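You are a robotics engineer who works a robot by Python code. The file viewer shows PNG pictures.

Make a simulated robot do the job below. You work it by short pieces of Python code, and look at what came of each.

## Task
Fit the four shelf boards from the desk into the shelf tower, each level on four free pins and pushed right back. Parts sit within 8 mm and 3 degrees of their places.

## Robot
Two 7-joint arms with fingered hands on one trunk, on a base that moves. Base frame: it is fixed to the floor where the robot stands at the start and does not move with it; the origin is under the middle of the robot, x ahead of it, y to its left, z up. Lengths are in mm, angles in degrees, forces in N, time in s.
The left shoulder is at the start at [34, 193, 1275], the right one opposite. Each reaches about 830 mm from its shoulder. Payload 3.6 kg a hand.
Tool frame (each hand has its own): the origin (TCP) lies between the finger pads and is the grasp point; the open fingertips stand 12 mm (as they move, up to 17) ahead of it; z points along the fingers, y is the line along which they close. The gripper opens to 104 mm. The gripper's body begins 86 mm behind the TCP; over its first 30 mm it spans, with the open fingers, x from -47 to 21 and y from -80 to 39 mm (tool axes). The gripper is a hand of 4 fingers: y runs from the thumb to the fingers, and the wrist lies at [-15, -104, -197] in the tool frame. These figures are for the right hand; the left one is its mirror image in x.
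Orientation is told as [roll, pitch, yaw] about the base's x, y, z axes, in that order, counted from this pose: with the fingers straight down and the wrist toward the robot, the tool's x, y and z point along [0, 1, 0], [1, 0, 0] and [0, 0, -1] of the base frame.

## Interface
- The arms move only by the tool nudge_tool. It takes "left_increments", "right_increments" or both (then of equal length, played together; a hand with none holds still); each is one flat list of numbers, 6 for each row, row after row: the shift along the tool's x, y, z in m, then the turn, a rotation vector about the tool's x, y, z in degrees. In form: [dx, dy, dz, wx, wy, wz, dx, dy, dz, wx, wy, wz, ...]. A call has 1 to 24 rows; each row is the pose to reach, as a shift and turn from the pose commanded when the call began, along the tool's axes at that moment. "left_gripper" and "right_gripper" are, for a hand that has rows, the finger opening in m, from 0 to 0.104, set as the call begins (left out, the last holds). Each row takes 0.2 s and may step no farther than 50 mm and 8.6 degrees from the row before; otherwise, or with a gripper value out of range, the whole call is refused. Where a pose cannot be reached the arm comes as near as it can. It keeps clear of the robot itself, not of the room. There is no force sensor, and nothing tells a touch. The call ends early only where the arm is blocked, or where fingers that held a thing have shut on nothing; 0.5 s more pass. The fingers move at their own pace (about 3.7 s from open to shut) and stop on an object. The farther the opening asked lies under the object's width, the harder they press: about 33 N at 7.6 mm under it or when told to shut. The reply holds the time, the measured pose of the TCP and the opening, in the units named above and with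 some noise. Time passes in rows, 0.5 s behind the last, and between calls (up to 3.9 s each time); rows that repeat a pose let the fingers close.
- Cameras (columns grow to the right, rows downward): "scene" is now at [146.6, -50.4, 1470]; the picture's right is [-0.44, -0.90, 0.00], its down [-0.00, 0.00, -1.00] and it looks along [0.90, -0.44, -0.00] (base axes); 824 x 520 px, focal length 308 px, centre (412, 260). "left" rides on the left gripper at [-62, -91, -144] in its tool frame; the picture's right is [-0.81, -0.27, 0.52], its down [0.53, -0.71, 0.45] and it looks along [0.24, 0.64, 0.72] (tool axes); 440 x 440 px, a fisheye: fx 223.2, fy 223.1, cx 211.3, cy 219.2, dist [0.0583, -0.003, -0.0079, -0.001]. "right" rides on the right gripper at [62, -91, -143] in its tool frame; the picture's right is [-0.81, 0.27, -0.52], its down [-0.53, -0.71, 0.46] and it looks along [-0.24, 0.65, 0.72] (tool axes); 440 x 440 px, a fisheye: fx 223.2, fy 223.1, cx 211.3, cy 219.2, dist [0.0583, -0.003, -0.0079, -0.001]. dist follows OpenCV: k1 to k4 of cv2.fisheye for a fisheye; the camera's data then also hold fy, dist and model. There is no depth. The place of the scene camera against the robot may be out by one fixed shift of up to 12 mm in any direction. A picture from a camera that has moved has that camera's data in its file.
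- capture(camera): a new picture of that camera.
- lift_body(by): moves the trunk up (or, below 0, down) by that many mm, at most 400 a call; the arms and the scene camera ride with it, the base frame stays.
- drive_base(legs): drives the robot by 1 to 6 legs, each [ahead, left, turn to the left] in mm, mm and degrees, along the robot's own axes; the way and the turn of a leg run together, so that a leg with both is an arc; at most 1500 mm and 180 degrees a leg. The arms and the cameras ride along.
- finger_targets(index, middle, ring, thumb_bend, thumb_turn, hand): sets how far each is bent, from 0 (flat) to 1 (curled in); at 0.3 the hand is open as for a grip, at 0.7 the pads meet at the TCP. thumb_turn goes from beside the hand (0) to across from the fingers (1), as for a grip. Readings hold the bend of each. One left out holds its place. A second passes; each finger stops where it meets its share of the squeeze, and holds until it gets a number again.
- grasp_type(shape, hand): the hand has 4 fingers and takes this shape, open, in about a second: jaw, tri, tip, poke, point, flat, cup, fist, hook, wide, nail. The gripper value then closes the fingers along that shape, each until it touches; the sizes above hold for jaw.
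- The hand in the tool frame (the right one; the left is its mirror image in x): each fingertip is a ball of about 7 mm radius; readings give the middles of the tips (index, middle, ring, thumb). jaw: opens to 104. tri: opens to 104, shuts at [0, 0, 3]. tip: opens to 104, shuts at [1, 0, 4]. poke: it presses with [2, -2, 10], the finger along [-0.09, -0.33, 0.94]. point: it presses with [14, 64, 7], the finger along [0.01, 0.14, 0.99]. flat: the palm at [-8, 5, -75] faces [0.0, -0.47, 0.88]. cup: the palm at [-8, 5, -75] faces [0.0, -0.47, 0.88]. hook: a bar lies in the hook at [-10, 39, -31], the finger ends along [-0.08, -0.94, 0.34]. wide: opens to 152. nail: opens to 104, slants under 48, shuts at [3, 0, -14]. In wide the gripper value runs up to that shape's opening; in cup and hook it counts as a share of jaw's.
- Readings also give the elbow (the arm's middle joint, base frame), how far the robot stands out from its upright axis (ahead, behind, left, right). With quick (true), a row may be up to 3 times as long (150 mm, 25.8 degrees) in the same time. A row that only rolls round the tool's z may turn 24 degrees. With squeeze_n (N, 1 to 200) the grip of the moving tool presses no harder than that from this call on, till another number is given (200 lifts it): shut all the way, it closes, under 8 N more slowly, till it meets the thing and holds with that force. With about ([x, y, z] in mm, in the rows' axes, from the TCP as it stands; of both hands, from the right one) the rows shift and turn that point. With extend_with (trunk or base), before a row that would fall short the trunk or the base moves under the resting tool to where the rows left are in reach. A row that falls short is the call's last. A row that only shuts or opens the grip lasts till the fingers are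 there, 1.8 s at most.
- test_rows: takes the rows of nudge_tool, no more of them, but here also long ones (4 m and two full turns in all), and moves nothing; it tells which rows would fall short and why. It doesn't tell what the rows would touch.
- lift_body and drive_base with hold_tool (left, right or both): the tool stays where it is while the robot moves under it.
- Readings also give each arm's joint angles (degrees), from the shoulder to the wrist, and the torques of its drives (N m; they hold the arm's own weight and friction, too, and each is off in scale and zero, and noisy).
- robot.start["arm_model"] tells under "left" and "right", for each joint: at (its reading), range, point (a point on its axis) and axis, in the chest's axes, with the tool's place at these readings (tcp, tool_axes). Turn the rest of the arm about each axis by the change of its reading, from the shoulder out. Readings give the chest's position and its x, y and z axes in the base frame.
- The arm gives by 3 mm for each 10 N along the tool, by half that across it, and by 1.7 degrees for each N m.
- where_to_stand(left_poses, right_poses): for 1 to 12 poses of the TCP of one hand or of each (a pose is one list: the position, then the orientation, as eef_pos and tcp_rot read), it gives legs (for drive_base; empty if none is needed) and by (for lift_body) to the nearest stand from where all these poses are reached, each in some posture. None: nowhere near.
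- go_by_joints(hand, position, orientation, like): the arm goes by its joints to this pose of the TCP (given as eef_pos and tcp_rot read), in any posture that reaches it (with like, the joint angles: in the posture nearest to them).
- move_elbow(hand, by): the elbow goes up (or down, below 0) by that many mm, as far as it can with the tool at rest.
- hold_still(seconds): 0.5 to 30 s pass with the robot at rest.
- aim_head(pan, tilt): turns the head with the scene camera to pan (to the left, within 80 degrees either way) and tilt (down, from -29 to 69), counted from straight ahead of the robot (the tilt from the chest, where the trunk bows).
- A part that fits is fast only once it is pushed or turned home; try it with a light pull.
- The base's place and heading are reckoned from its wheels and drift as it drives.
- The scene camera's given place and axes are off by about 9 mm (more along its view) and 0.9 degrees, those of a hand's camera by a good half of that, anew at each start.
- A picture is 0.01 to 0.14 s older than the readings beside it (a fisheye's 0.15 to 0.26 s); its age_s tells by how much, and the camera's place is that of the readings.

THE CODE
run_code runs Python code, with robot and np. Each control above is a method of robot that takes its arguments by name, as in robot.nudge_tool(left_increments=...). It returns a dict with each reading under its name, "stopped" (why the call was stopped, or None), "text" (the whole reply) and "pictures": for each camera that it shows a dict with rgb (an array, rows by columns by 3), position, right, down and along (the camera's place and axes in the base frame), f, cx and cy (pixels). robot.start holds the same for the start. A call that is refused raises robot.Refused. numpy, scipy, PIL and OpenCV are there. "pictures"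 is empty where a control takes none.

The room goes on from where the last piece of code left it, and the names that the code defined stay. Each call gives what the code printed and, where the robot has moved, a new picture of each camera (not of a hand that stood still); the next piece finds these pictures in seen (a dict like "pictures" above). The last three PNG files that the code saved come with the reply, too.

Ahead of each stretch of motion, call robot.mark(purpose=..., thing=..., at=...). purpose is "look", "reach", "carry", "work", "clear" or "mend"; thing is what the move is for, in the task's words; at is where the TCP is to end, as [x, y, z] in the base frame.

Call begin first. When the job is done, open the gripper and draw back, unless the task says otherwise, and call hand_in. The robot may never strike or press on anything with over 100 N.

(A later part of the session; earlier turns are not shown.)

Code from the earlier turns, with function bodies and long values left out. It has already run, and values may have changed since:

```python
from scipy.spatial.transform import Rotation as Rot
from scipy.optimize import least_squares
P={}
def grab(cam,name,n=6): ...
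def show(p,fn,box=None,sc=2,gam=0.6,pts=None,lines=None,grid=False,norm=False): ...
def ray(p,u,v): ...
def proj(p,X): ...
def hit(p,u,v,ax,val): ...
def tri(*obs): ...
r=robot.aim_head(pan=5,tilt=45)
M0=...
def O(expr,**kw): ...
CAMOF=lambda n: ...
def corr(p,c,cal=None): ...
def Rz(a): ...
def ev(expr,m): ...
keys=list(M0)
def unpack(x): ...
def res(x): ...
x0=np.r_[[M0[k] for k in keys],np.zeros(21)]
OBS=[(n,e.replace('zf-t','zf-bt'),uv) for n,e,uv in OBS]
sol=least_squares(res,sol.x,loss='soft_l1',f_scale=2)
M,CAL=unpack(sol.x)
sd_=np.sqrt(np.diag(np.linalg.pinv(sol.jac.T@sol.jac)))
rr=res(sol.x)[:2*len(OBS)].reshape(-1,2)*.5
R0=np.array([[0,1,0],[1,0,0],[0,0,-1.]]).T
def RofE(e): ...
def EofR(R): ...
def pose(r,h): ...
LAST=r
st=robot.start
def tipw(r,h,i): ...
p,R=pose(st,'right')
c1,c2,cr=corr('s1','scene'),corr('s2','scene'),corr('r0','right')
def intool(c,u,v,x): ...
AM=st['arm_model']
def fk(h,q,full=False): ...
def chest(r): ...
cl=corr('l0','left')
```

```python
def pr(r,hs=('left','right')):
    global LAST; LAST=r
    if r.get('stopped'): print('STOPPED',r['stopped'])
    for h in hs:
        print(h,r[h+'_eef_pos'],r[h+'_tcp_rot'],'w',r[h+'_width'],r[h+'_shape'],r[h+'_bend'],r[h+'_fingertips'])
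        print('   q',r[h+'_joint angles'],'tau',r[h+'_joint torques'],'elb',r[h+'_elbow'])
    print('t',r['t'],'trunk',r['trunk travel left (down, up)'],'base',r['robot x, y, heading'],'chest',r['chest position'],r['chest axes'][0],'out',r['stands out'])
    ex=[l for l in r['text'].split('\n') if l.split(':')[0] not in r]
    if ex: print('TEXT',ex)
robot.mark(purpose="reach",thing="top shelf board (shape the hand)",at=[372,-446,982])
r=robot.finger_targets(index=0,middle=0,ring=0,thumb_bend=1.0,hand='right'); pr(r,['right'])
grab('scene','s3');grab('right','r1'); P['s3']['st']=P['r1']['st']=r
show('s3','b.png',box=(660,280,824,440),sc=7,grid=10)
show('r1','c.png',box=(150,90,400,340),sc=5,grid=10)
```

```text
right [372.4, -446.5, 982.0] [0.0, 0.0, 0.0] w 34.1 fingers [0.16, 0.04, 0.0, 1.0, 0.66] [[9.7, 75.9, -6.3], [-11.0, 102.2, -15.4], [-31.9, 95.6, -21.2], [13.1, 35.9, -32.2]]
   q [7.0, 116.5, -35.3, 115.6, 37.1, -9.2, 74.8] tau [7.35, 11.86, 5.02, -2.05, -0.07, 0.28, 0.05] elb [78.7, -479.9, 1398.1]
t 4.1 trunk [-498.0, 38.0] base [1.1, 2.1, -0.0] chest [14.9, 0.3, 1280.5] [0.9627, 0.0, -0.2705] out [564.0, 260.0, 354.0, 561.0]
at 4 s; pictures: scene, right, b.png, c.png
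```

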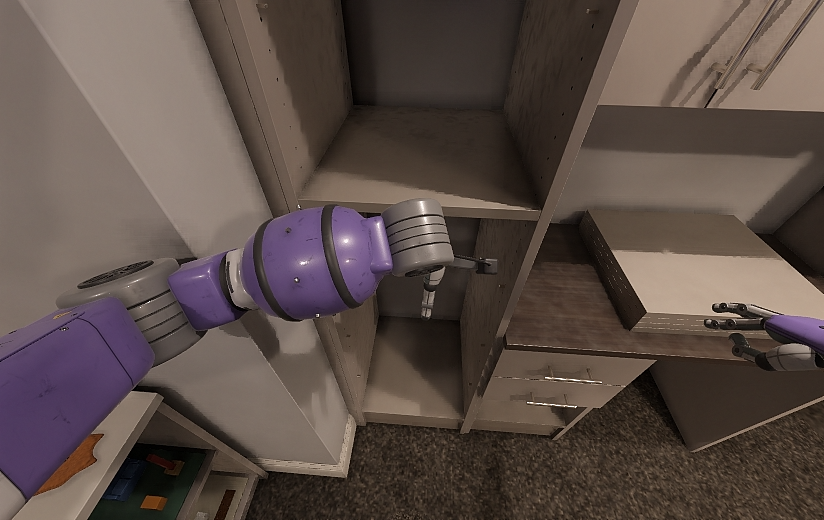

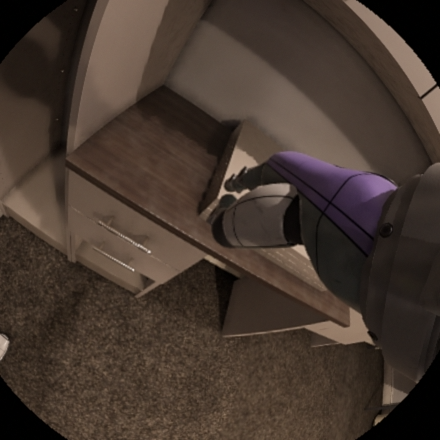

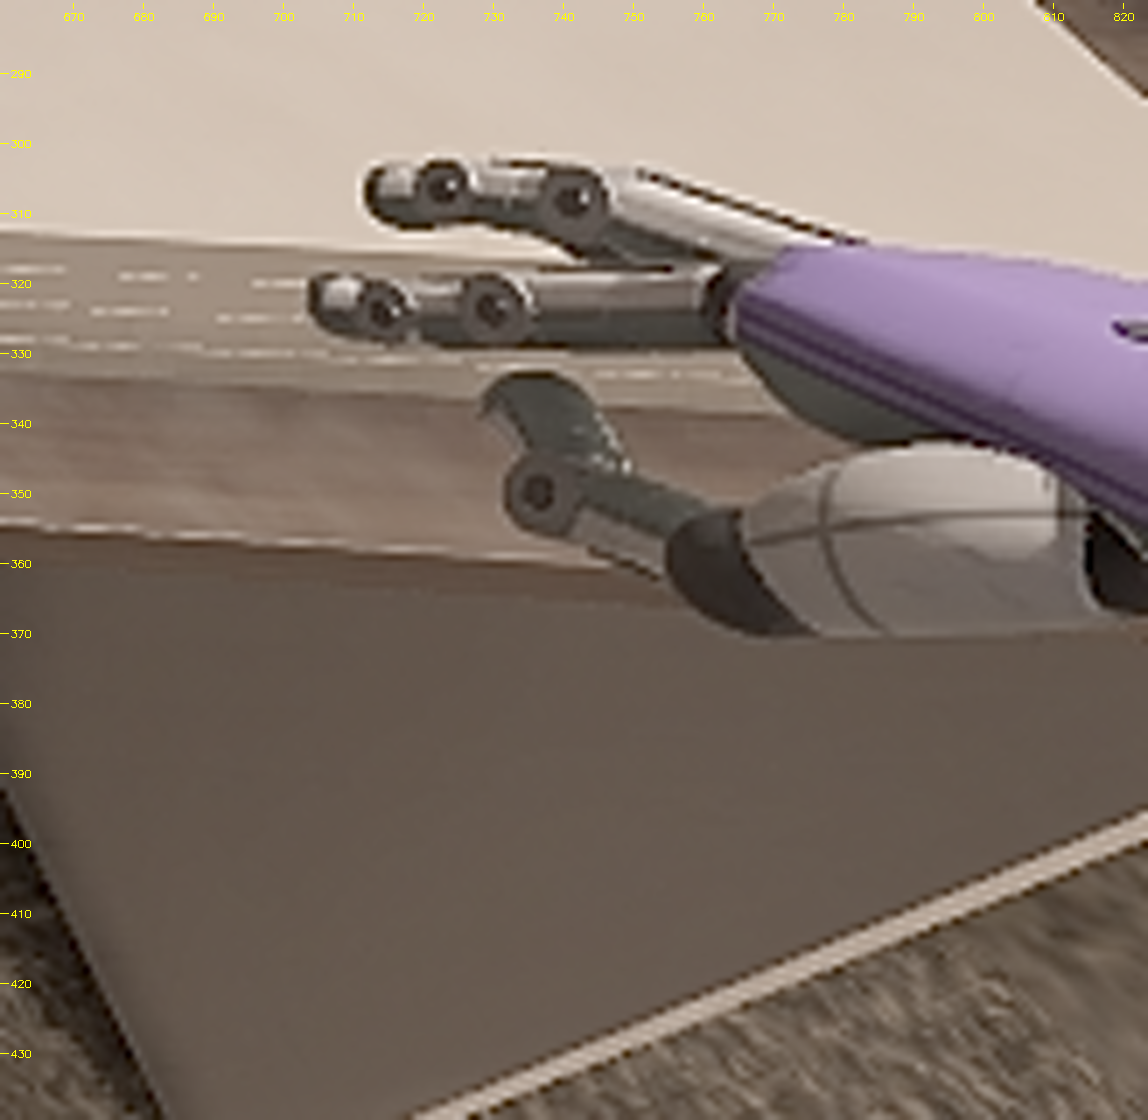

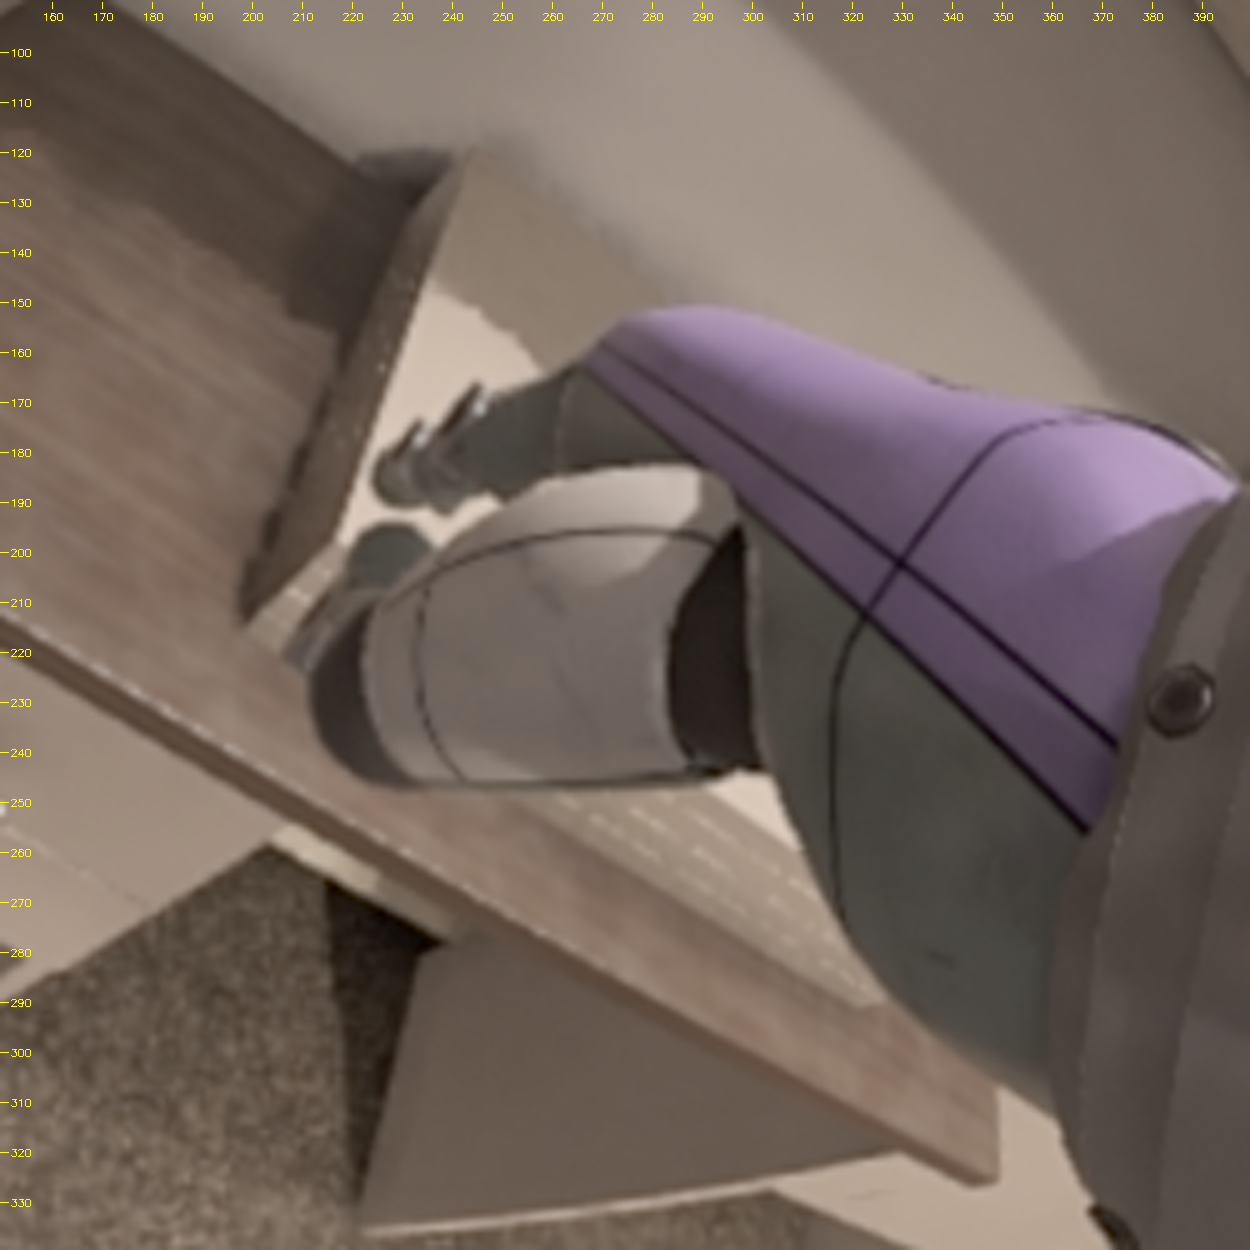

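```python
def OT(n,r,h,i,uv): OBS.append((n,tipw(r,h,i),uv))
_ev=ev
def ev(expr,m):
    if not isinstance(expr,str): return expr
    d=dict(m); d['S']=lambda a,b,c: np.array([m['sx0'],m['sy0'],m['zd']])+Rz(m['spsi'])@[a,b,c]
    return Rz(m['psi'])@np.array(eval(expr,d),float)
OT('s1',st,'right',0,(476.3,299.7));OT('s1',st,'right',3,(525.3,334.3));OT('s2',st,'right',0,(714.5,336));OT('s2',st,'right',1,(726.5,337));OT('s2',st,'right',2,(740,336.5));OT('s2',st,'right',3,(776,416.5))
OT('s1',st,'left',3,(244,426.5));OT('s2',st,'left',3,(425.7,314.5))
OT('s3',r,'right',0,(708,323));OT('s3',r,'right',1,(716.5,307.5))
OT('r0',st,'right',0,(223.7,202.5));OT('r0',st,'right',1,(237,212));OT('r0',st,'right',3,(191,323));OT('r1',r,'right',0,(230,185))
OT('l0',st,'left',0,(199,213));OT('l0',st,'left',1,(185,223.5));OT('l0',st,'left',3,(237,343))
sol=least_squares(res,sol.x,loss='soft_l1',f_scale=2); M,CAL=unpack(sol.x)
print(' '.join(f"{k}={M[k]:.1f}" for k in keys)); print(CAL)
rr=res(sol.x)[:2*len(OBS)].reshape(-1,2)*.5
print(np.sqrt((rr**2).mean()))
for o,r_ in zip(OBS,rr):
    if np.abs(r_).max()>1.2: print(o,r_)
t=robot.test_rows(right_increments=[0,0.1,0,0,0,0, 0,0.3,0,0,0,0,0,0.6,0,0,0,0]); print({k:v for k,v in t.items()})
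t=robot.where_to_stand(left_poses=[[600,110,380,0,-90,0]],right_poses=[[600,-90,380,0,-90,0]]); print(t)
```

```text
psi=1.2 xf=544.6 xb=995.4 yR=-176.7 yL=215.5 t=28.9 zf=1105.8 zb=144.2 xp1=592.2 xp2=943.4 z1=361.4 z2=618.0 z3=872.4 z4=1347.3 z5=1600.1 pl=11.4 xd=516.9 zd=757.6 sx0=574.4 sy0=-493.6 sw=437.6 sd=386.3 sh=75.5 spsi=0.6 h0=1463.7 hp=32.4 xs0=551.0 xs1=994.1 zs=1603.8 bt=19.6 xff=550.4 xw=981.5 yd=-196.5 zc=28021.1 xc=33512.4 ydR=-1113.2 dt=23.1
{'scene': array([  0.089,   0.106,  -0.453,   8.784,  -0.058, -12.318]), 'left': array([-0.059,  0.399,  0.493, -0.437, -4.912,  6.683]), 'right': array([-0.771,  0.096,  0.045, -1.977,  3.357, -0.576]), 'shift': array([2.396, 3.2  , 1.1  ])}
0.42363323818884385
('s1', 'xb,yL,zb', (215, 448)) [-0.315  1.381]
('s3', array([ 448.3, -436.8,  988.3]), (708, 323)) [ 1.935 -0.196]
('s3', array([ 474.6, -457.5,  997.4]), (716.5, 307.5)) [ 1.329 -0.848]
{'stopped': None, 'text': 'right hand would fall short: row 3 (row 3: the arm is stretched; short by 302.0 mm and 0.0 degrees; no clear posture reaches the last pose from here; it does with the base 450.0 mm ahead and 0.0 to the left; with extend_with the robot looks for a place from which the rows are in reach)\nright fingertips at the last pose, as now bent (base frame): [[1049.0, -437.0, 987.0], [1075.0, -458.0, 996.0], [1069.0, -479.0, 1002.0], [1008.0, -434.0, 1014.0]]', 'right hand would fall short': 'row 3 (row 3: the arm is stretched; short by 302.0 mm and 0.0 degrees; no clear posture reaches the last pose from here; it does with the base 450.0 mm ahead and 0.0 to the left; with extend_with the robot looks for a place from which the rows are in reach)', 'right fingertips at the last pose, as now bent (base frame)': [[1049.0, -437.0, 987.0], [1075.0, -458.0, 996.0],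 [1069.0, -479.0, 1002.0], [1008.0, -434.0, 1014.0]], 'pictures': {}}
{'stopped': None, 'text': 'legs: None\nby: None', 'legs': None, 'by': None, 'pictures': {}}
at 4 s; pictures: scene
```

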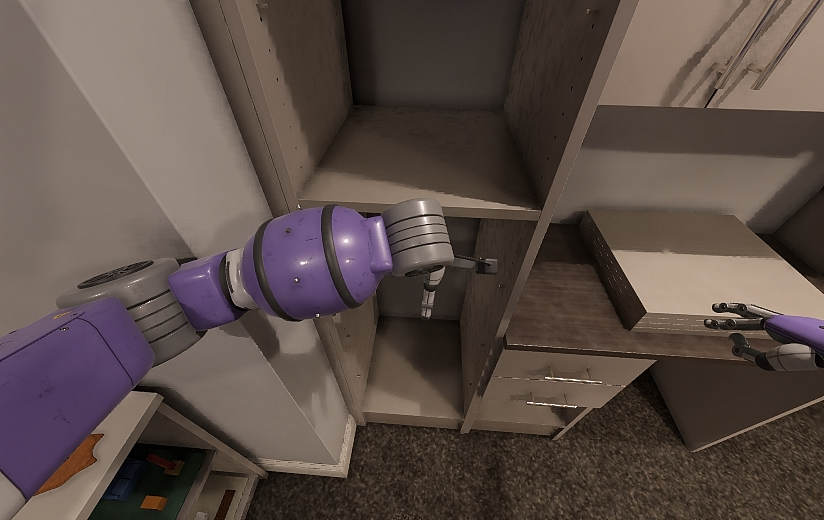

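```python
def Rtray(a=18,yaw=0,roll=0):
    # a: angle of the board's direction from tool y toward tool z
    a=np.radians(a); y=np.array([np.cos(a),0,-np.sin(a)]); z=np.array([np.sin(a),0,np.cos(a)])
    return Rz(yaw)@Rot.from_euler('x',roll,degrees=True).as_matrix()@np.c_[np.cross(y,z),y,z]
e=list(EofR(Rtray())); print(e)
for z in [361,618,872,1347]:
    for xs in [[520],[300,520]]:
        t=robot.where_to_stand(left_poses=[[x,130,z+55]+e for x in xs],right_poses=[[x,-70,z+55]+e for x in xs]); print(z,xs,t['text'].replace('\n',' | '))
```

```text
[np.float64(180.0), np.float64(18.0), np.float64(0.0)]
361 [520] legs: None | by: None
361 [300, 520] legs: None | by: None
618 [520] legs: [[-75.0, 0.0, 0.0]] | by: -400.0
618 [300, 520] legs: [[-75.0, 0.0, 0.0], [0.0, 0.0, 15.0]] | by: -400.0
872 [520] legs: [[75.0, 0.0, 0.0]] | by: -100.0
872 [300, 520] legs: [[75.0, 0.0, 0.0]] | by: -100.0
1347 [520] legs: [] | by: 0.0
1347 [300, 520] legs: [[-150.0, 0.0, 0.0]] | by: -100.0
at 4 s; pictures: scene
```

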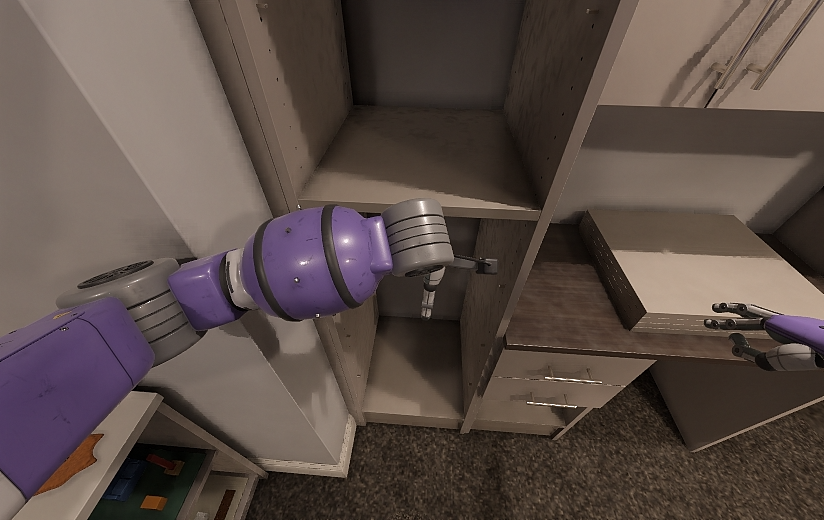

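```python
import time
t0=time.time()
for a in [18,35,60,90]:
  for z in [416,460,520]:
    out=[]
    for dy,yaw in [(100,0),(150,15)]:
        t=robot.where_to_stand(left_poses=[[520,30+dy,z]+list(EofR(Rtray(a,-yaw)))],right_poses=[[520,30-dy,z]+list(EofR(Rtray(a,yaw)))]); out.append((t['legs'],t['by']))
    print(a,z,out,round(time.time()-t0))
```

```text
18 416 [(None, None), (None, None)] 1
18 460 [(None, None), ([[150.0, 0.0, 0.0], [0.0, 0.0, 15.0]], -400.0)] 1
18 520 [([[75.0, 75.0, 0.0], [0.0, 0.0, 15.0]], -400.0), ([[150.0, 0.0, 0.0], [0.0, 0.0, 15.0]], -400.0)] 3
35 416 [(None, None), ([[75.0, 0.0, 0.0]], -400.0)] 4
35 460 [([], -400.0), ([[75.0, 0.0, 0.0]], -400.0)] 4
35 520 [([], -400.0), ([], -400.0)] 6
60 416 [([], -400.0), ([], -400.0)] 6
60 460 [([], -400.0), ([], -400.0)] 7
60 520 [([], -400.0), ([], -400.0)] 8
solution.py:74: UserWarning: Gimbal lock detected. Setting third angle to zero since it is not possible to uniquely determine all angles.
90 416 [([], -400.0), ([], -400.0)] 9
90 460 [([], -300.0), ([], -300.0)] 10
90 520 [([], -300.0), ([], -300.0)] 11
at 4 s; pictures: scene
```

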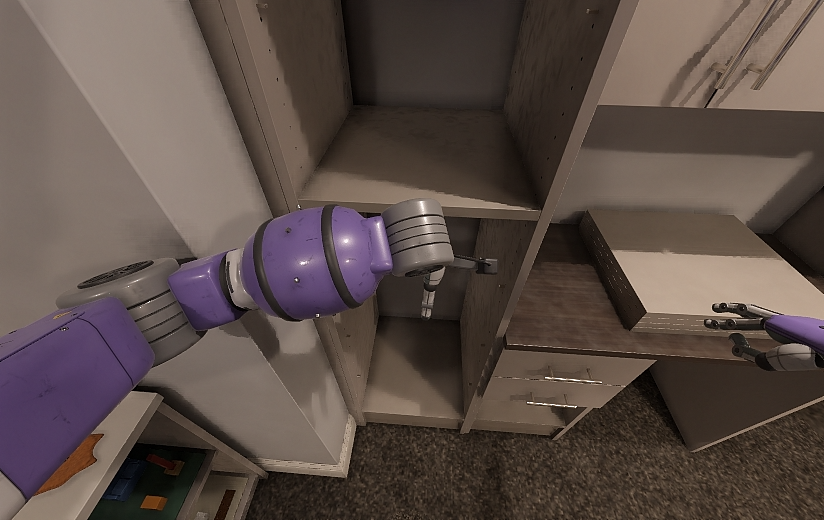

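```python
import warnings; warnings.filterwarnings('ignore')
from scipy.spatial.transform import Slerp
def Rx(a): return Rot.from_euler('x',a,degrees=True).as_matrix()
def Ry(a): return Rot.from_euler('y',a,degrees=True).as_matrix()
def rv(R): return Rot.from_matrix(R).as_rotvec()
def ik(h,q,p,R,ch,it=30):
    cp,cR=ch; pc=cR.T@(p-cp); Rc=cR.T@R; q=np.array(q,float); rg=np.array(AM[h]['range'])
    for i in range(it):
        pp,RR,pts,axs=fk(h,q,True)
        e=np.r_[(pc-pp)/300,rv(Rc@RR.T)]
        if np.linalg.norm(e)<1e-3: break
        J=np.r_[np.cross(axs,pp-pts).T/300,axs.T]
        dq=J.T@np.linalg.solve(J@J.T+1e-3*np.eye(6),e)
        m=np.abs(dq).max()
        if m>0.2: dq*=0.2/m
        q=np.clip(q+np.degrees(dq),rg[:,0]+1,rg[:,1]-1)
    return q,np.linalg.norm(e[:3])*300,np.degrees(np.linalg.norm(e[3:])),cp+pts@cR.T
def sim(h,path,q=None,ch=None,every=3):
    q=LAST[h+'_joint angles'] if q is None else q; ch=ch or chest(LAST)
    for i,(p,R) in enumerate(path):
        q,ep,er,pts=ik(h,q,p,R,ch)
        if i%every==0 or i==len(path)-1 or ep>2: print(h,i,q.round(0),'err %.0f %.0f'%(ep,er),'elb',pts[3].round(0),'wr',pts[5].round(0))
    return q
def interp(a,b,n=None,dp=40,da=7.5,ease=False):
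    d=rv(b[1]@a[1].T)
    if n is None: n=int(max(1,np.ceil(np.linalg.norm(b[0]-a[0])/dp),np.ceil(np.degrees(np.linalg.norm(d))/da)))
    ss=np.arange(1,n+1)/n
    if ease: ss=ss*ss*(3-2*ss)
    return [(a[0]+(b[0]-a[0])*s,Rot.from_rotvec(d*s).as_matrix()@a[1]) for s in ss]
SG={'left':1,'right':-1}
def tipT(h): return np.array([SG[h]*10.5,58.7,3.7])
def sqpose(h,tip,outyaw,b):
    # fingertips at tip; outyaw = heading of the edge's outward normal; b = lean
    R=Rz(outyaw)@Ry(b)@R0
    return np.array(tip,float)-R@tipT(h),R
print(sqpose('left',[0,0,0],0,37)[1]@np.array([15,-163,-200]))
ch0=chest(LAST)
trav={'left':sqpose('left',[330,200,900],90,30),'right':sqpose('right',[330,-260,900],-90,30)}
for h in ['left','right']:
    q=sim(h,interp(pose(LAST,h),trav[h]))
    base=np.array([190,-680,0]); ch=(ch0[0]+base,ch0[1])
    def cpose(s,gap=0):
        c=np.array([782-150*min(1,s*1.5),-693,825]); th=90*s
        return sqpose(h,c+Rz(th)@[-60,SG[h]*(226+gap),0],SG[h]*90+th,30-13*s)
    q=sim(h,interp((trav[h][0]+base,trav[h][1]),cpose(0)),q,ch,5)
    q=sim(h,[cpose(s) for s in np.linspace(0,1,19)],q,ch)
cs={n:corr(n,CAMOF(n)) for n in P}
print(tri((cs['s0'],449,375),(cs['s1'],394.5,151.5),(cs['s2'],704.5,107.5),(cs['r0'],421,98)))
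```

```text
[ -9.815  15.    257.823]
left 0 [ 73.  24. -71. 110.  28. -96.  79.] err 0 0 elb [ 289.  295. 1124.] wr [ 376.   24. 1177.]
left 3 [  67.   27.  -66.  115.   30. -107.   96.] err 0 0 elb [ 268.  310. 1103.] wr [ 361.   45. 1174.]
left 6 [  61.   31.  -59.  120.   34. -114.  113.] err 0 0 elb [ 243.  331. 1086.] wr [ 350.   75. 1170.]
left 9 [  58.   39.  -58.  124.   46. -114.  136.] err 0 0 elb [ 221.  368. 1094.] wr [ 339.  113. 1164.]
left 12 [  49.   45.  -49.  128.   53. -113.  152.] err 0 0 elb [ 178.  399. 1088.] wr [ 326.  159. 1156.]
left 0 [  51.   43.  -50.  120.   52. -110.  147.] err 0 0 elb [ 380. -290. 1088.] wr [ 549. -519. 1143.]
left 5 [ 66.  25. -55.  68.  46. -93. 121.] err 0 0 elb [ 460. -376. 1102.] wr [ 717. -508. 1081.]
left 0 [ 66.  25. -55.  68.  46. -93. 121.] err 0 0 elb [ 460. -376. 1102.] wr [ 717. -508. 1081.]
left 3 [  55.   30.  -53.   92.   44. -104.  149.] err 0 0 elb [ 418. -351. 1070.] wr [ 637. -540. 1079.]
left 6 [  44.   27.  -49.  106.   38. -114.  171.] err 4 1 elb [ 379. -367. 1030.] wr [ 568. -581. 1077.]
left 7 [  38.   22.  -44.  109.   31. -114.  171.] err 27 8 elb [ 357. -391. 1008.] wr [ 548. -597. 1078.]
left 8 [  32.   15.  -39.  113.   23. -114.  171.] err 51 14 elb [ 331. -422.  988.] wr [ 528. -613. 1081.]
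left 9 [  26.    8.  -35.  115.   12. -114.  171.] err 70 18 elb [ 304. -460.  973.] wr [ 510. -629. 1085.]
left 10 [  20.   -0.  -31.  117.    0. -114.  171.] err 81 21 elb [ 274. -502.  966.] wr [ 496. -643. 1088.]
left 11 [   7.  -22.  -17.  115.  -38. -114.  144.] err 42 11 elb [ 209. -612.  988.] wr [ 483. -654. 1071.]
left 12 [   3.  -22.  -19.  116.  -41. -114.  149.] err 52 11 elb [ 190. -613.  990.] wr [ 468. -658. 1056.]
left 13 [   4.  -22.  -21.  113.  -40. -114.  157.] err 58 12 elb [ 193. -614.  990.] wr [ 470. -671. 1052.]
left 14 [   5.  -22.  -22.  111.  -38. -114.  165.] err 62 13 elb [ 198. -614.  990.] wr [ 473. -683. 1049.]
left 15 [   6.  -22.  -23.  108.  -36. -114.  171.] err 71 14 elb [ 204. -614.  989.] wr [ 477. -692. 1042.]
left 16 [   7.  -22.  -21.  105.  -39. -114.  171.] err 97 17 elb [ 208. -614.  989.] wr [ 484. -691. 1028.]
left 17 [   8.  -22.  -19.  102.  -40. -114.  171.] err 126 21 elb [ 215. -613.  988.] wr [ 493. -687. 1017.]
left 18 [  10.  -22.  -16.   99.  -42. -114.  171.] err 158 25 elb [ 226. -612.  988.] wr [ 506. -680. 1008.]
right 0 [  7. 115. -33. 119.  40. -17.  79.] err 0 0 elb [  76. -481. 1389.] wr [ 270. -438. 1178.]
right 3 [  1. 106. -17. 127.  48. -44.  91.] err 0 0 elb [  80. -495. 1341.] wr [ 281. -371. 1175.]
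right 6 [-30. 108.  16. 130.  54. -59. 116.] err 0 0 elb [ 127. -487. 1327.] wr [ 297. -312. 1171.]
right 9 [-43. 119.  27. 130.  64. -61. 143.] err 0 0 elb [ 189. -457. 1338.] wr [ 312. -261. 1165.]
right 12 [-52. 128.  36. 128.  76. -60. 164.] err 0 0 elb [ 231. -429. 1331.] wr [ 325. -219. 1156.]
right 0 [-55. 132.  38. 120.  79. -58. 160.] err 0 0 elb [  441. -1092.  1326.] wr [ 549. -896. 1143.]
right 4 [-65. 146.  43.  82.  99. -53. 138.] err 46 5 elb [  494. -1030.  1298.] wr [ 690. -912. 1121.]
right 5 [-65. 146.  44.  71. 104. -53. 131.] err 100 11 elb [  494. -1030.  1298.] wr [ 723. -947. 1142.]
right 0 [-65. 146.  44.  71. 104. -53. 131.] err 100 11 elb [  494. -1030.  1298.] wr [ 723. -947. 1142.]
right 1 [-65. 146.  43.  70. 103. -53. 126.] err 104 11 elb [  494. -1030.  1298.] wr [ 726. -951. 1144.]
right 2 [-65. 146.  44.  69. 103. -52. 121.] err 108 12 elb [  494. -1030.  1298.] wr [ 729. -955. 1146.]
right 3 [-65. 146.  44.  68. 102. -52. 116.] err 113 12 elb [  494. -1030.  1298.] wr [ 731. -958. 1149.]
right 4 [-65. 146.  44.  68. 101. -52. 112.] err 118 13 elb [  494. -1030.  1298.] wr [ 733. -960. 1151.]
right 5 [-65. 146.  44.  67. 100. -51. 107.] err 123 13 elb [  494. -1030.  1298.] wr [ 735. -961. 1153.]
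right 6 [-65. 146.  45.  67.  98. -51. 104.] err 129 14 elb [  494. -1030.  1298.] wr [ 736. -961. 1155.]
right 7 [-65. 146.  45.  67.  97. -50. 100.] err 134 14 elb [  494. -1030.  1299.] wr [ 737. -959. 1157.]
right 8 [-65. 146.  46.  67.  95. -50.  97.] err 139 15 elb [  494. -1029.  1299.] wr [ 737. -957. 1158.]
right 9 [-65. 146.  46.  68.  93. -49.  94.] err 144 15 elb [  494. -1029.  1299.] wr [ 736. -954. 1159.]
right 10 [-65. 146.  47.  68.  91. -48.  91.] err 149 16 elb [  494. -1029.  1299.] wr [ 735. -949. 1160.]
right 11 [-65. 146.  47.  69.  89. -48.  89.] err 154 16 elb [  494. -1029.  1299.] wr [ 733. -944. 1160.]
right 12 [-65. 146.  48.  71.  87. -47.  87.] err 158 16 elb [  494. -1029.  1300.] wr [ 731. -937. 1160.]
right 13 [-65. 146.  49.  69.  86. -46.  83.] err 175 18 elb [  495. -1029.  1300.] wr [ 736. -941. 1166.]
right 14 [-65. 146.  49.  68.  86. -45.  78.] err 192 20 elb [  495. -1028.  1300.] wr [ 740. -945. 1172.]
right 15 [-65. 146.  50.  66.  86. -44.  74.] err 207 21 elb [  495. -1028.  1301.] wr [ 744. -947. 1177.]
right 16 [-65. 146.  51.  66.  85. -43.  70.] err 222 22 elb [  495. -1028.  1301.] wr [ 746. -948. 1181.]
right 17 [-65. 146.  51.  65.  85. -41.  66.] err 236 23 elb [  495. -1028.  1301.] wr [ 748. -949. 1185.]
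right 18 [-65. 146.  52.  65.  84. -40.  63.] err 250 24 elb [  495. -1028.  1301.] wr [ 749. -948. 1188.]
(array([ 728.032, -492.937, 1204.757]), [46.9, 49.6, 43.3, 139.4])
at 4 s; pictures: none, as the robot has not moved
```

```python
Z={h:fk(h,np.zeros(7),True) for h in SG}
def rot(ax,deg):
    th=np.radians(deg); K=np.array([[0,-ax[2],ax[1]],[ax[2],0,-ax[0]],[-ax[1],ax[0],0]]); return np.eye(3)+np.sin(th)*K+(1-np.cos(th))*K@K
wrap=lambda a:(np.asarray(a)+180)%360-180
def aik(h,p,R,ch,sw):
    """analytic IK; sw = elbow swivel (0 down, 90 out). returns both wrist branches"""
    cp,cR=ch; pc=cR.T@(p-cp); Rc=cR.T@R; p0,Rt0,pts,axs=Z[h]; s=SG[h]
    S=pts[1]; Q=Rc@Rt0.T; W=pc+Q@(pts[5]-p0); d=np.linalg.norm(W-S)
    u=pts[3]-S; f=pts[5]-pts[3]; lu,lf=np.linalg.norm(u),np.linalg.norm(f)
    c=(d*d-lu*lu-lf*lf)/(2*lu*lf)
    if abs(c)>1: return []
    q4=np.degrees(np.arccos(c)+np.arccos(u@f/lu/lf))
    w0=u+rot(axs[3],q4)@f; a0=w0/np.linalg.norm(w0); b0=u-(u@a0)*a0; b0/=np.linalg.norm(b0)
    a=(W-S)/d; out=np.array([0,s,0.]); out=out-(out@a)*a; out/=np.linalg.norm(out); dn=s*np.cross(out,a)
    b=np.cos(np.radians(sw))*dn+np.sin(np.radians(sw))*out
    Rs=np.c_[a,b,np.cross(a,b)]@np.c_[a0,b0,np.cross(a0,b0)].T
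    e=Rot.from_matrix(Rs).as_euler('YXZ',degrees=True); q13=[-e[0],s*e[1],s*e[2]]
    Rw=(Rs@rot(axs[3],q4)).T@Q; e=Rot.from_matrix(Rw).as_euler('ZYZ',degrees=True)
    return [np.r_[q13,q4,s*e[0],-e[1],s*e[2]],np.r_[q13,q4,wrap(s*e[0]+180),e[1],wrap(s*e[2]+180)]]
def margin(h,q):
    rg=np.array(AM[h]['range']); return np.minimum(q-rg[:,0],rg[:,1]-q).min()
def swivel(h,q):
    _,_,pts,_=fk(h,q,True); s=SG[h]; a=pts[5]-pts[1]; a/=np.linalg.norm(a); out=np.array([0,s,0.]); out=out-(out@a)*a; out/=np.linalg.norm(out); dn=s*np.cross(out,a); u=pts[3]-pts[1]
    return np.degrees(np.arctan2(u@out,u@dn))
def enum(h,p,R,ch,sws=(15,30,45,60,75,90),lab='',mn=-5):
    print('--',h,lab)
    for sw in sws:
        for q in aik(h,p,R,ch,sw):
            if margin(h,q)>mn: print('  sw',sw,q.round(0),'m%.0f'%margin(h,q),'elb',(ch[0]+ch[1]@fk(h,q,True)[2][3]).round(0))
print(swivel('left',LAST['left_joint angles']),swivel('right',LAST['right_joint angles']))
enum('left',*pose(LAST,'left'),ch0,sws=[60])
base=np.array([190,-680,0]); ch=(ch0[0]+base,ch0[1])
for h in SG:
    for s in [0,.5,1]:
        enum(h,*cpose(s),ch,sws=(45,60,75,90),lab=s)
ch=(ch0[0]+[-80,-693,-100],ch0[1])
enum('left',np.array([430,-693+120,860.]),Rtray(18),ch,lab='tray desk')
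enum('left',np.array([430,-693+120,1400.]),Rtray(18),(ch[0]+[0,0,130],ch[1]),lab='tray top')
```

```text
72.15577855393106 122.10202568340368
-- left 
  sw 60 [ 66.  20. -61. 108.  21. -96.  64.] m19 elb [ 275.  273. 1091.]
  sw 60 [  66.   20.  -61.  108. -159.   96. -116.] m5 elb [ 275.  273. 1091.]
-- left 0
  sw 45 [ 60.  20. -41.  68.  34. -98. 116.] m17 elb [ 450. -397. 1077.]
  sw 45 [  60.   20.  -41.   68. -146.   98.  -64.] m17 elb [ 450. -397. 1077.]
  sw 60 [ 67.  26. -56.  68.  47. -92. 122.] m23 elb [ 462. -374. 1105.]
  sw 60 [  67.   26.  -56.   68. -133.   92.  -58.] m23 elb [ 462. -374. 1105.]
  sw 75 [ 75.  29. -73.  68.  59. -85. 127.] m30 elb [ 475. -360. 1137.]
  sw 75 [  75.   29.  -73.   68. -121.   85.  -53.] m30 elb [ 475. -360. 1137.]
  sw 90 [ 84.  30. -90.  68.  71. -78. 131.] m37 elb [ 489. -355. 1171.]
  sw 90 [  84.   30.  -90.   68. -109.   78.  -49.] m37 elb [ 489. -355. 1171.]
-- left 0.5
  sw 60 [  44.   25.  -59.  113.   44. -117. -158.] m-2 elb [ 378. -377. 1026.]
  sw 60 [  44.   25.  -59.  113. -136.  117.   22.] m-2 elb [ 378. -377. 1026.]
  sw 75 [  57.   30.  -74.  113.   55. -107. -149.] m8 elb [ 418. -355. 1067.]
  sw 75 [  57.   30.  -74.  113. -125.  107.   31.] m8 elb [ 418. -355. 1067.]
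  sw 90 [  71.   32.  -90.  113.   64.  -96. -142.] m19 elb [ 455. -348. 1115.]
  sw 90 [  71.   32.  -90.  113. -116.   96.   38.] m19 elb [ 455. -348. 1115.]
-- left 1
  sw 45 [  38.   -1.  -56.   97.   39. -118. -111.] m-3 elb [ 358. -518.  993.]
  sw 45 [  38.   -1.  -56.   97. -141.  118.   69.] m-3 elb [ 358. -518.  993.]
  sw 60 [  48.    4.  -67.   97.   52. -110. -102.] m5 elb [ 399. -492. 1015.]
  sw 60 [  48.    4.  -67.   97. -128.  110.   78.] m5 elb [ 399. -492. 1015.]
  sw 75 [  58.    7.  -78.   97.   63. -100.  -96.] m15 elb [ 439. -476. 1047.]
  sw 75 [  58.    7.  -78.   97. -117.  100.   84.] m15 elb [ 439. -476. 1047.]
  sw 90 [ 69.   8. -90.  97.  73. -90. -91.] m25 elb [ 474. -470. 1087.]
  sw 90 [  69.    8.  -90.   97. -107.   90.   89.] m25 elb [ 474. -470. 1087.]
-- right 0
  sw 45 [ 60.  23. -40.  68.  35. -97. 113.] m18 elb [ 445. -977. 1079.]
  sw 45 [  60.   23.  -40.   68. -145.   97.  -67.] m18 elb [ 445. -977. 1079.]
  sw 60 [ 66.  28. -55.  68.  48. -92. 120.] m23 elb [ 456. -999. 1107.]
  sw 60 [  66.   28.  -55.   68. -132.   92.  -60.] m23 elb [ 456. -999. 1107.]
  sw 75 [ 75.  32. -72.  68.  60. -85. 125.] m30 elb [  468. -1014.  1139.]
  sw 75 [  75.   32.  -72.   68. -120.   85.  -55.] m30 elb [  468. -1014.  1139.]
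  sw 90 [ 84.  33. -90.  68.  72. -77. 128.] m38 elb [  482. -1019.  1173.]
  sw 90 [  84.   33.  -90.   68. -108.   77.  -52.] m38 elb [  482. -1019.  1173.]
-- right 0.5
  sw 45 [ 63.  18. -42.  60.  28. -87.  69.] m28 elb [ 463. -948. 1087.]
  sw 45 [  63.   18.  -42.   60. -152.   87. -111.] m12 elb [ 463. -948. 1087.]
  sw 60 [ 69.  22. -57.  60.  40. -83.  75.] m32 elb [ 473. -968. 1110.]
  sw 60 [  69.   22.  -57.   60. -140.   83. -105.] m24 elb [ 473. -968. 1110.]
  sw 75 [ 76.  25. -73.  60.  52. -77.  81.] m38 elb [ 484. -980. 1138.]
  sw 75 [  76.   25.  -73.   60. -128.   77.  -99.] m36 elb [ 484. -980. 1138.]
  sw 90 [ 84.  26. -90.  60.  64. -71.  85.] m44 elb [ 496. -985. 1168.]
  sw 90 [  84.   26.  -90.   60. -116.   71.  -95.] m44 elb [ 496. -985. 1168.]
-- right 1
  sw 45 [ 72.   1. -46.  37.  29. -66.  27.] m24 elb [ 495. -859. 1118.]
  sw 45 [  72.    1.  -46.   37. -151.   66. -153.] m13 elb [ 495. -859. 1118.]
  sw 60 [ 75.   4. -60.  37.  41. -63.  31.] m27 elb [ 502. -870. 1130.]
  sw 60 [  75.    4.  -60.   37. -139.   63. -149.] m23 elb [ 502. -870. 1130.]
  sw 75 [ 80.   6. -75.  37.  53. -60.  35.] m29 elb [ 509. -876. 1145.]
  sw 75 [  80.    6.  -75.   37. -127.   60. -145.] m27 elb [ 509. -876. 1145.]
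  sw 90 [ 84.   6. -90.  37.  66. -55.  38.] m29 elb [ 516. -878. 1161.]
  sw 90 [  84.    6.  -90.   37. -114.   55. -142.] m29 elb [ 516. -878. 1161.]
-- left tray desk
  sw 15 [  28.   -2.  -17.   47. -164.  -67.  -15.] m0 elb [  46. -522.  876.]
  sw 15 [ 28.  -2. -17.  47.  16.  67. 165.] m7 elb [  46. -522.  876.]
  sw 30 [  30.    3.  -31.   47. -148.  -70.  -22.] m16 elb [  56. -500.  879.]
  sw 30 [ 30.   3. -31.  47.  32.  70. 158.] m14 elb [  56. -500.  879.]
  sw 45 [  34.    7.  -45.   47. -133.  -74.  -27.] m30 elb [  70. -481.  884.]
  sw 45 [ 34.   7. -45.  47.  47.  74. 153.] m19 elb [  70. -481.  884.]
  sw 60 [  38.   11.  -60.   47. -118.  -79.  -30.] m34 elb [  87. -466.  893.]
  sw 60 [ 38.  11. -60.  47.  62.  79. 150.] m22 elb [  87. -466.  893.]
  sw 75 [  44.   13.  -75.   47. -104.  -85.  -33.] m30 elb [ 107. -457.  905.]
  sw 75 [ 44.  13. -75.  47.  76.  85. 147.] m25 elb [ 107. -457.  905.]
  sw 90 [ 50.  14. -90.  47. -91. -91. -33.] m24 elb [ 127. -454.  918.]
  sw 90 [ 50.  14. -90.  47.  89.  91. 147.] m24 elb [ 127. -454.  918.]
-- left tray top
  sw 15 [  39.    4.  -21.  124.  -46.  -30. -138.] m20 elb [ 104. -487. 1030.]
  sw 15 [ 39.   4. -21. 124. 134.  30.  42.] m20 elb [ 104. -487. 1030.]
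  sw 30 [  45.   16.  -30.  124.  -53.  -41. -123.] m20 elb [ 124. -429. 1052.]
  sw 30 [ 45.  16. -30. 124. 127.  41.  57.] m20 elb [ 124. -429. 1052.]
  sw 45 [  53.   26.  -40.  124.  -54.  -52. -111.] m20 elb [ 145. -379. 1088.]
  sw 45 [ 53.  26. -40. 124. 126.  52.  69.] m20 elb [ 145. -379. 1088.]
  sw 60 [  64.   35.  -54.  124.  -53.  -63. -102.] m20 elb [ 165. -341. 1137.]
  sw 60 [ 64.  35. -54. 124. 127.  63.  78.] m20 elb [ 165. -341. 1137.]
  sw 75 [ 78.  41. -71. 124. -51. -74. -93.] m20 elb [ 183. -316. 1195.]
  sw 75 [ 78.  41. -71. 124. 129.  74.  87.] m20 elb [ 183. -316. 1195.]
  sw 90 [ 95.  43. -90. 124. -46. -84. -84.] m20 elb [ 197. -308. 1259.]
  sw 90 [ 95.  43. -90. 124. 134.  84.  96.] m20 elb [ 197. -308. 1259.]
at 4 s; pictures: none, as the robot has not moved
```

```python
def G(cam,name,n=5):
    p=grab(cam,name,n); p['st']=LAST; return p
robot.mark(purpose="look",thing="the floor in front of the desk",at=[372,-446,982])
LAST=robot.aim_head(pan=-80,tilt=35)
G('scene','s4'); c=corr('s4','scene')
L=[(np.array([x,-200,0]),np.array([x,-1600,0])) for x in (-600,-300,0,300)]+[(np.array([-600,y,0]),np.array([300,y,0])) for y in (-400,-800,-1200,-1600)]
show(c,'a.png',lines=L,grid=50)
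```

```text
at 6 s; pictures: scene, right, a.png
```

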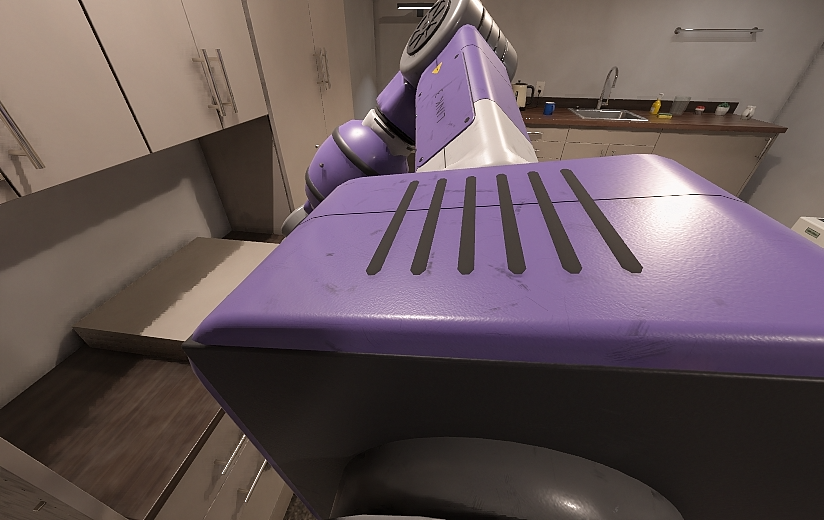

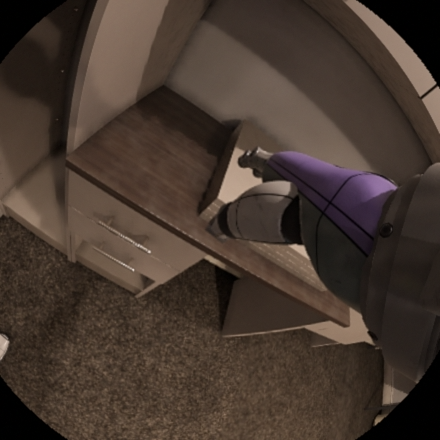

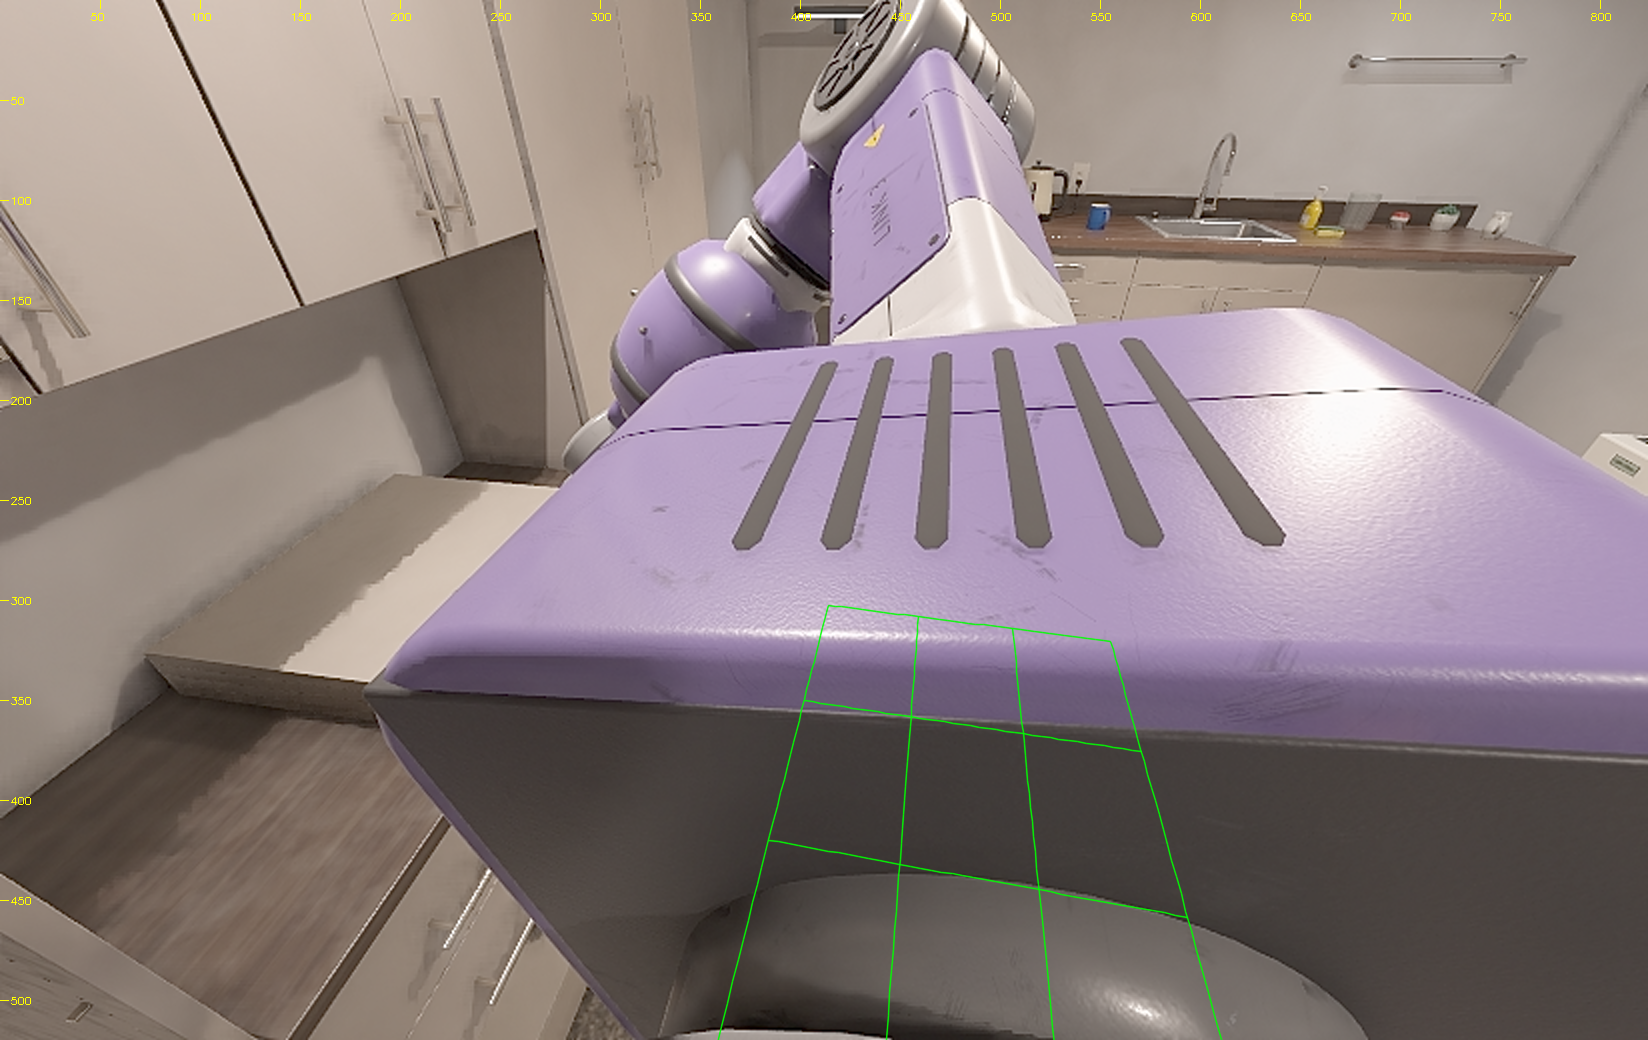

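```python
pr(LAST,['right'])
G('right','r2')
robot.mark(purpose="reach",thing="top shelf board",at=[250,-1130,982])
LAST=robot.aim_head(pan=0,tilt=35)
r=robot.drive_base(legs=[[-70,-70,0],[-50,-610,0]]); pr(r)
G('scene','s5');G('left','l5');G('right','r5')
show('s5','a.png',grid=50); show('r2','c.png',box=(150,90,400,340),sc=4,grid=10)
```

```text
right [372.4, -446.5, 982.0] [0.0, 0.0, 0.0] w 54.7 fingers [0.0, 0.0, 0.0, 1.0, 0.77] [[11.8, 95.4, -24.9], [-11.7, 106.5, -18.4], [-32.8, 98.6, -24.4], [9.0, 25.4, -17.9]]
   q [7.0, 116.5, -35.3, 115.6, 37.1, -9.2, 74.8] tau [7.34, 11.74, 4.95, -2.01, -0.07, 0.21, 0.02] elb [78.7, -479.9, 1398.1]
t 6.0 trunk [-498.0, 38.0] base [1.1, 2.1, -0.0] chest [14.9, 0.3, 1280.5] [0.9627, 0.0, -0.2705] out [564.0, 260.0, 354.0, 561.0]
left [365.2, -676.0, 980.8] [0.1, 0.0, -0.3] w 103.5 jaw [0.3, 0.3, 0.3, 0.3, 0.97] [[-6.5, 58.9, 2.1], [10.9, 58.6, 4.0], [27.8, 60.1, -1.3], [0.4, -59.4, 1.3]]
   q [75.2, 23.2, -72.5, 107.4, 28.4, -91.9, 72.7] tau [16.16, -0.13, 4.54, 3.17, -0.58, 0.28, -0.03] elb [173.6, -390.3, 1132.8]
right [247.9, -1126.0, 980.9] [0.0, 0.1, -0.4] w 53.4 fingers [0.0, 0.0, 0.0, 1.0, 0.75] [[11.8, 95.4, -24.9], [-11.7, 106.5, -18.4], [-34.0, 98.0, -24.3], [9.6, 27.9, -17.0]]
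   q [7.0, 116.6, -35.3, 115.6, 37.1, -9.2, 74.8] tau [7.26, 12.03, 4.94, -1.92, -0.09, 0.12, 0.05] elb [-49.1, -1158.5, 1391.8]
t 14.8 trunk [-498.0, 38.0] base [-127.4, -679.6, -0.2] chest [-108.7, -678.1, 1279.4] [0.9627, -0.0048, -0.2704] out [564.0, 260.0, 355.0, 561.0]
at 15 s; pictures: scene, right, left, a.png, c.png
```

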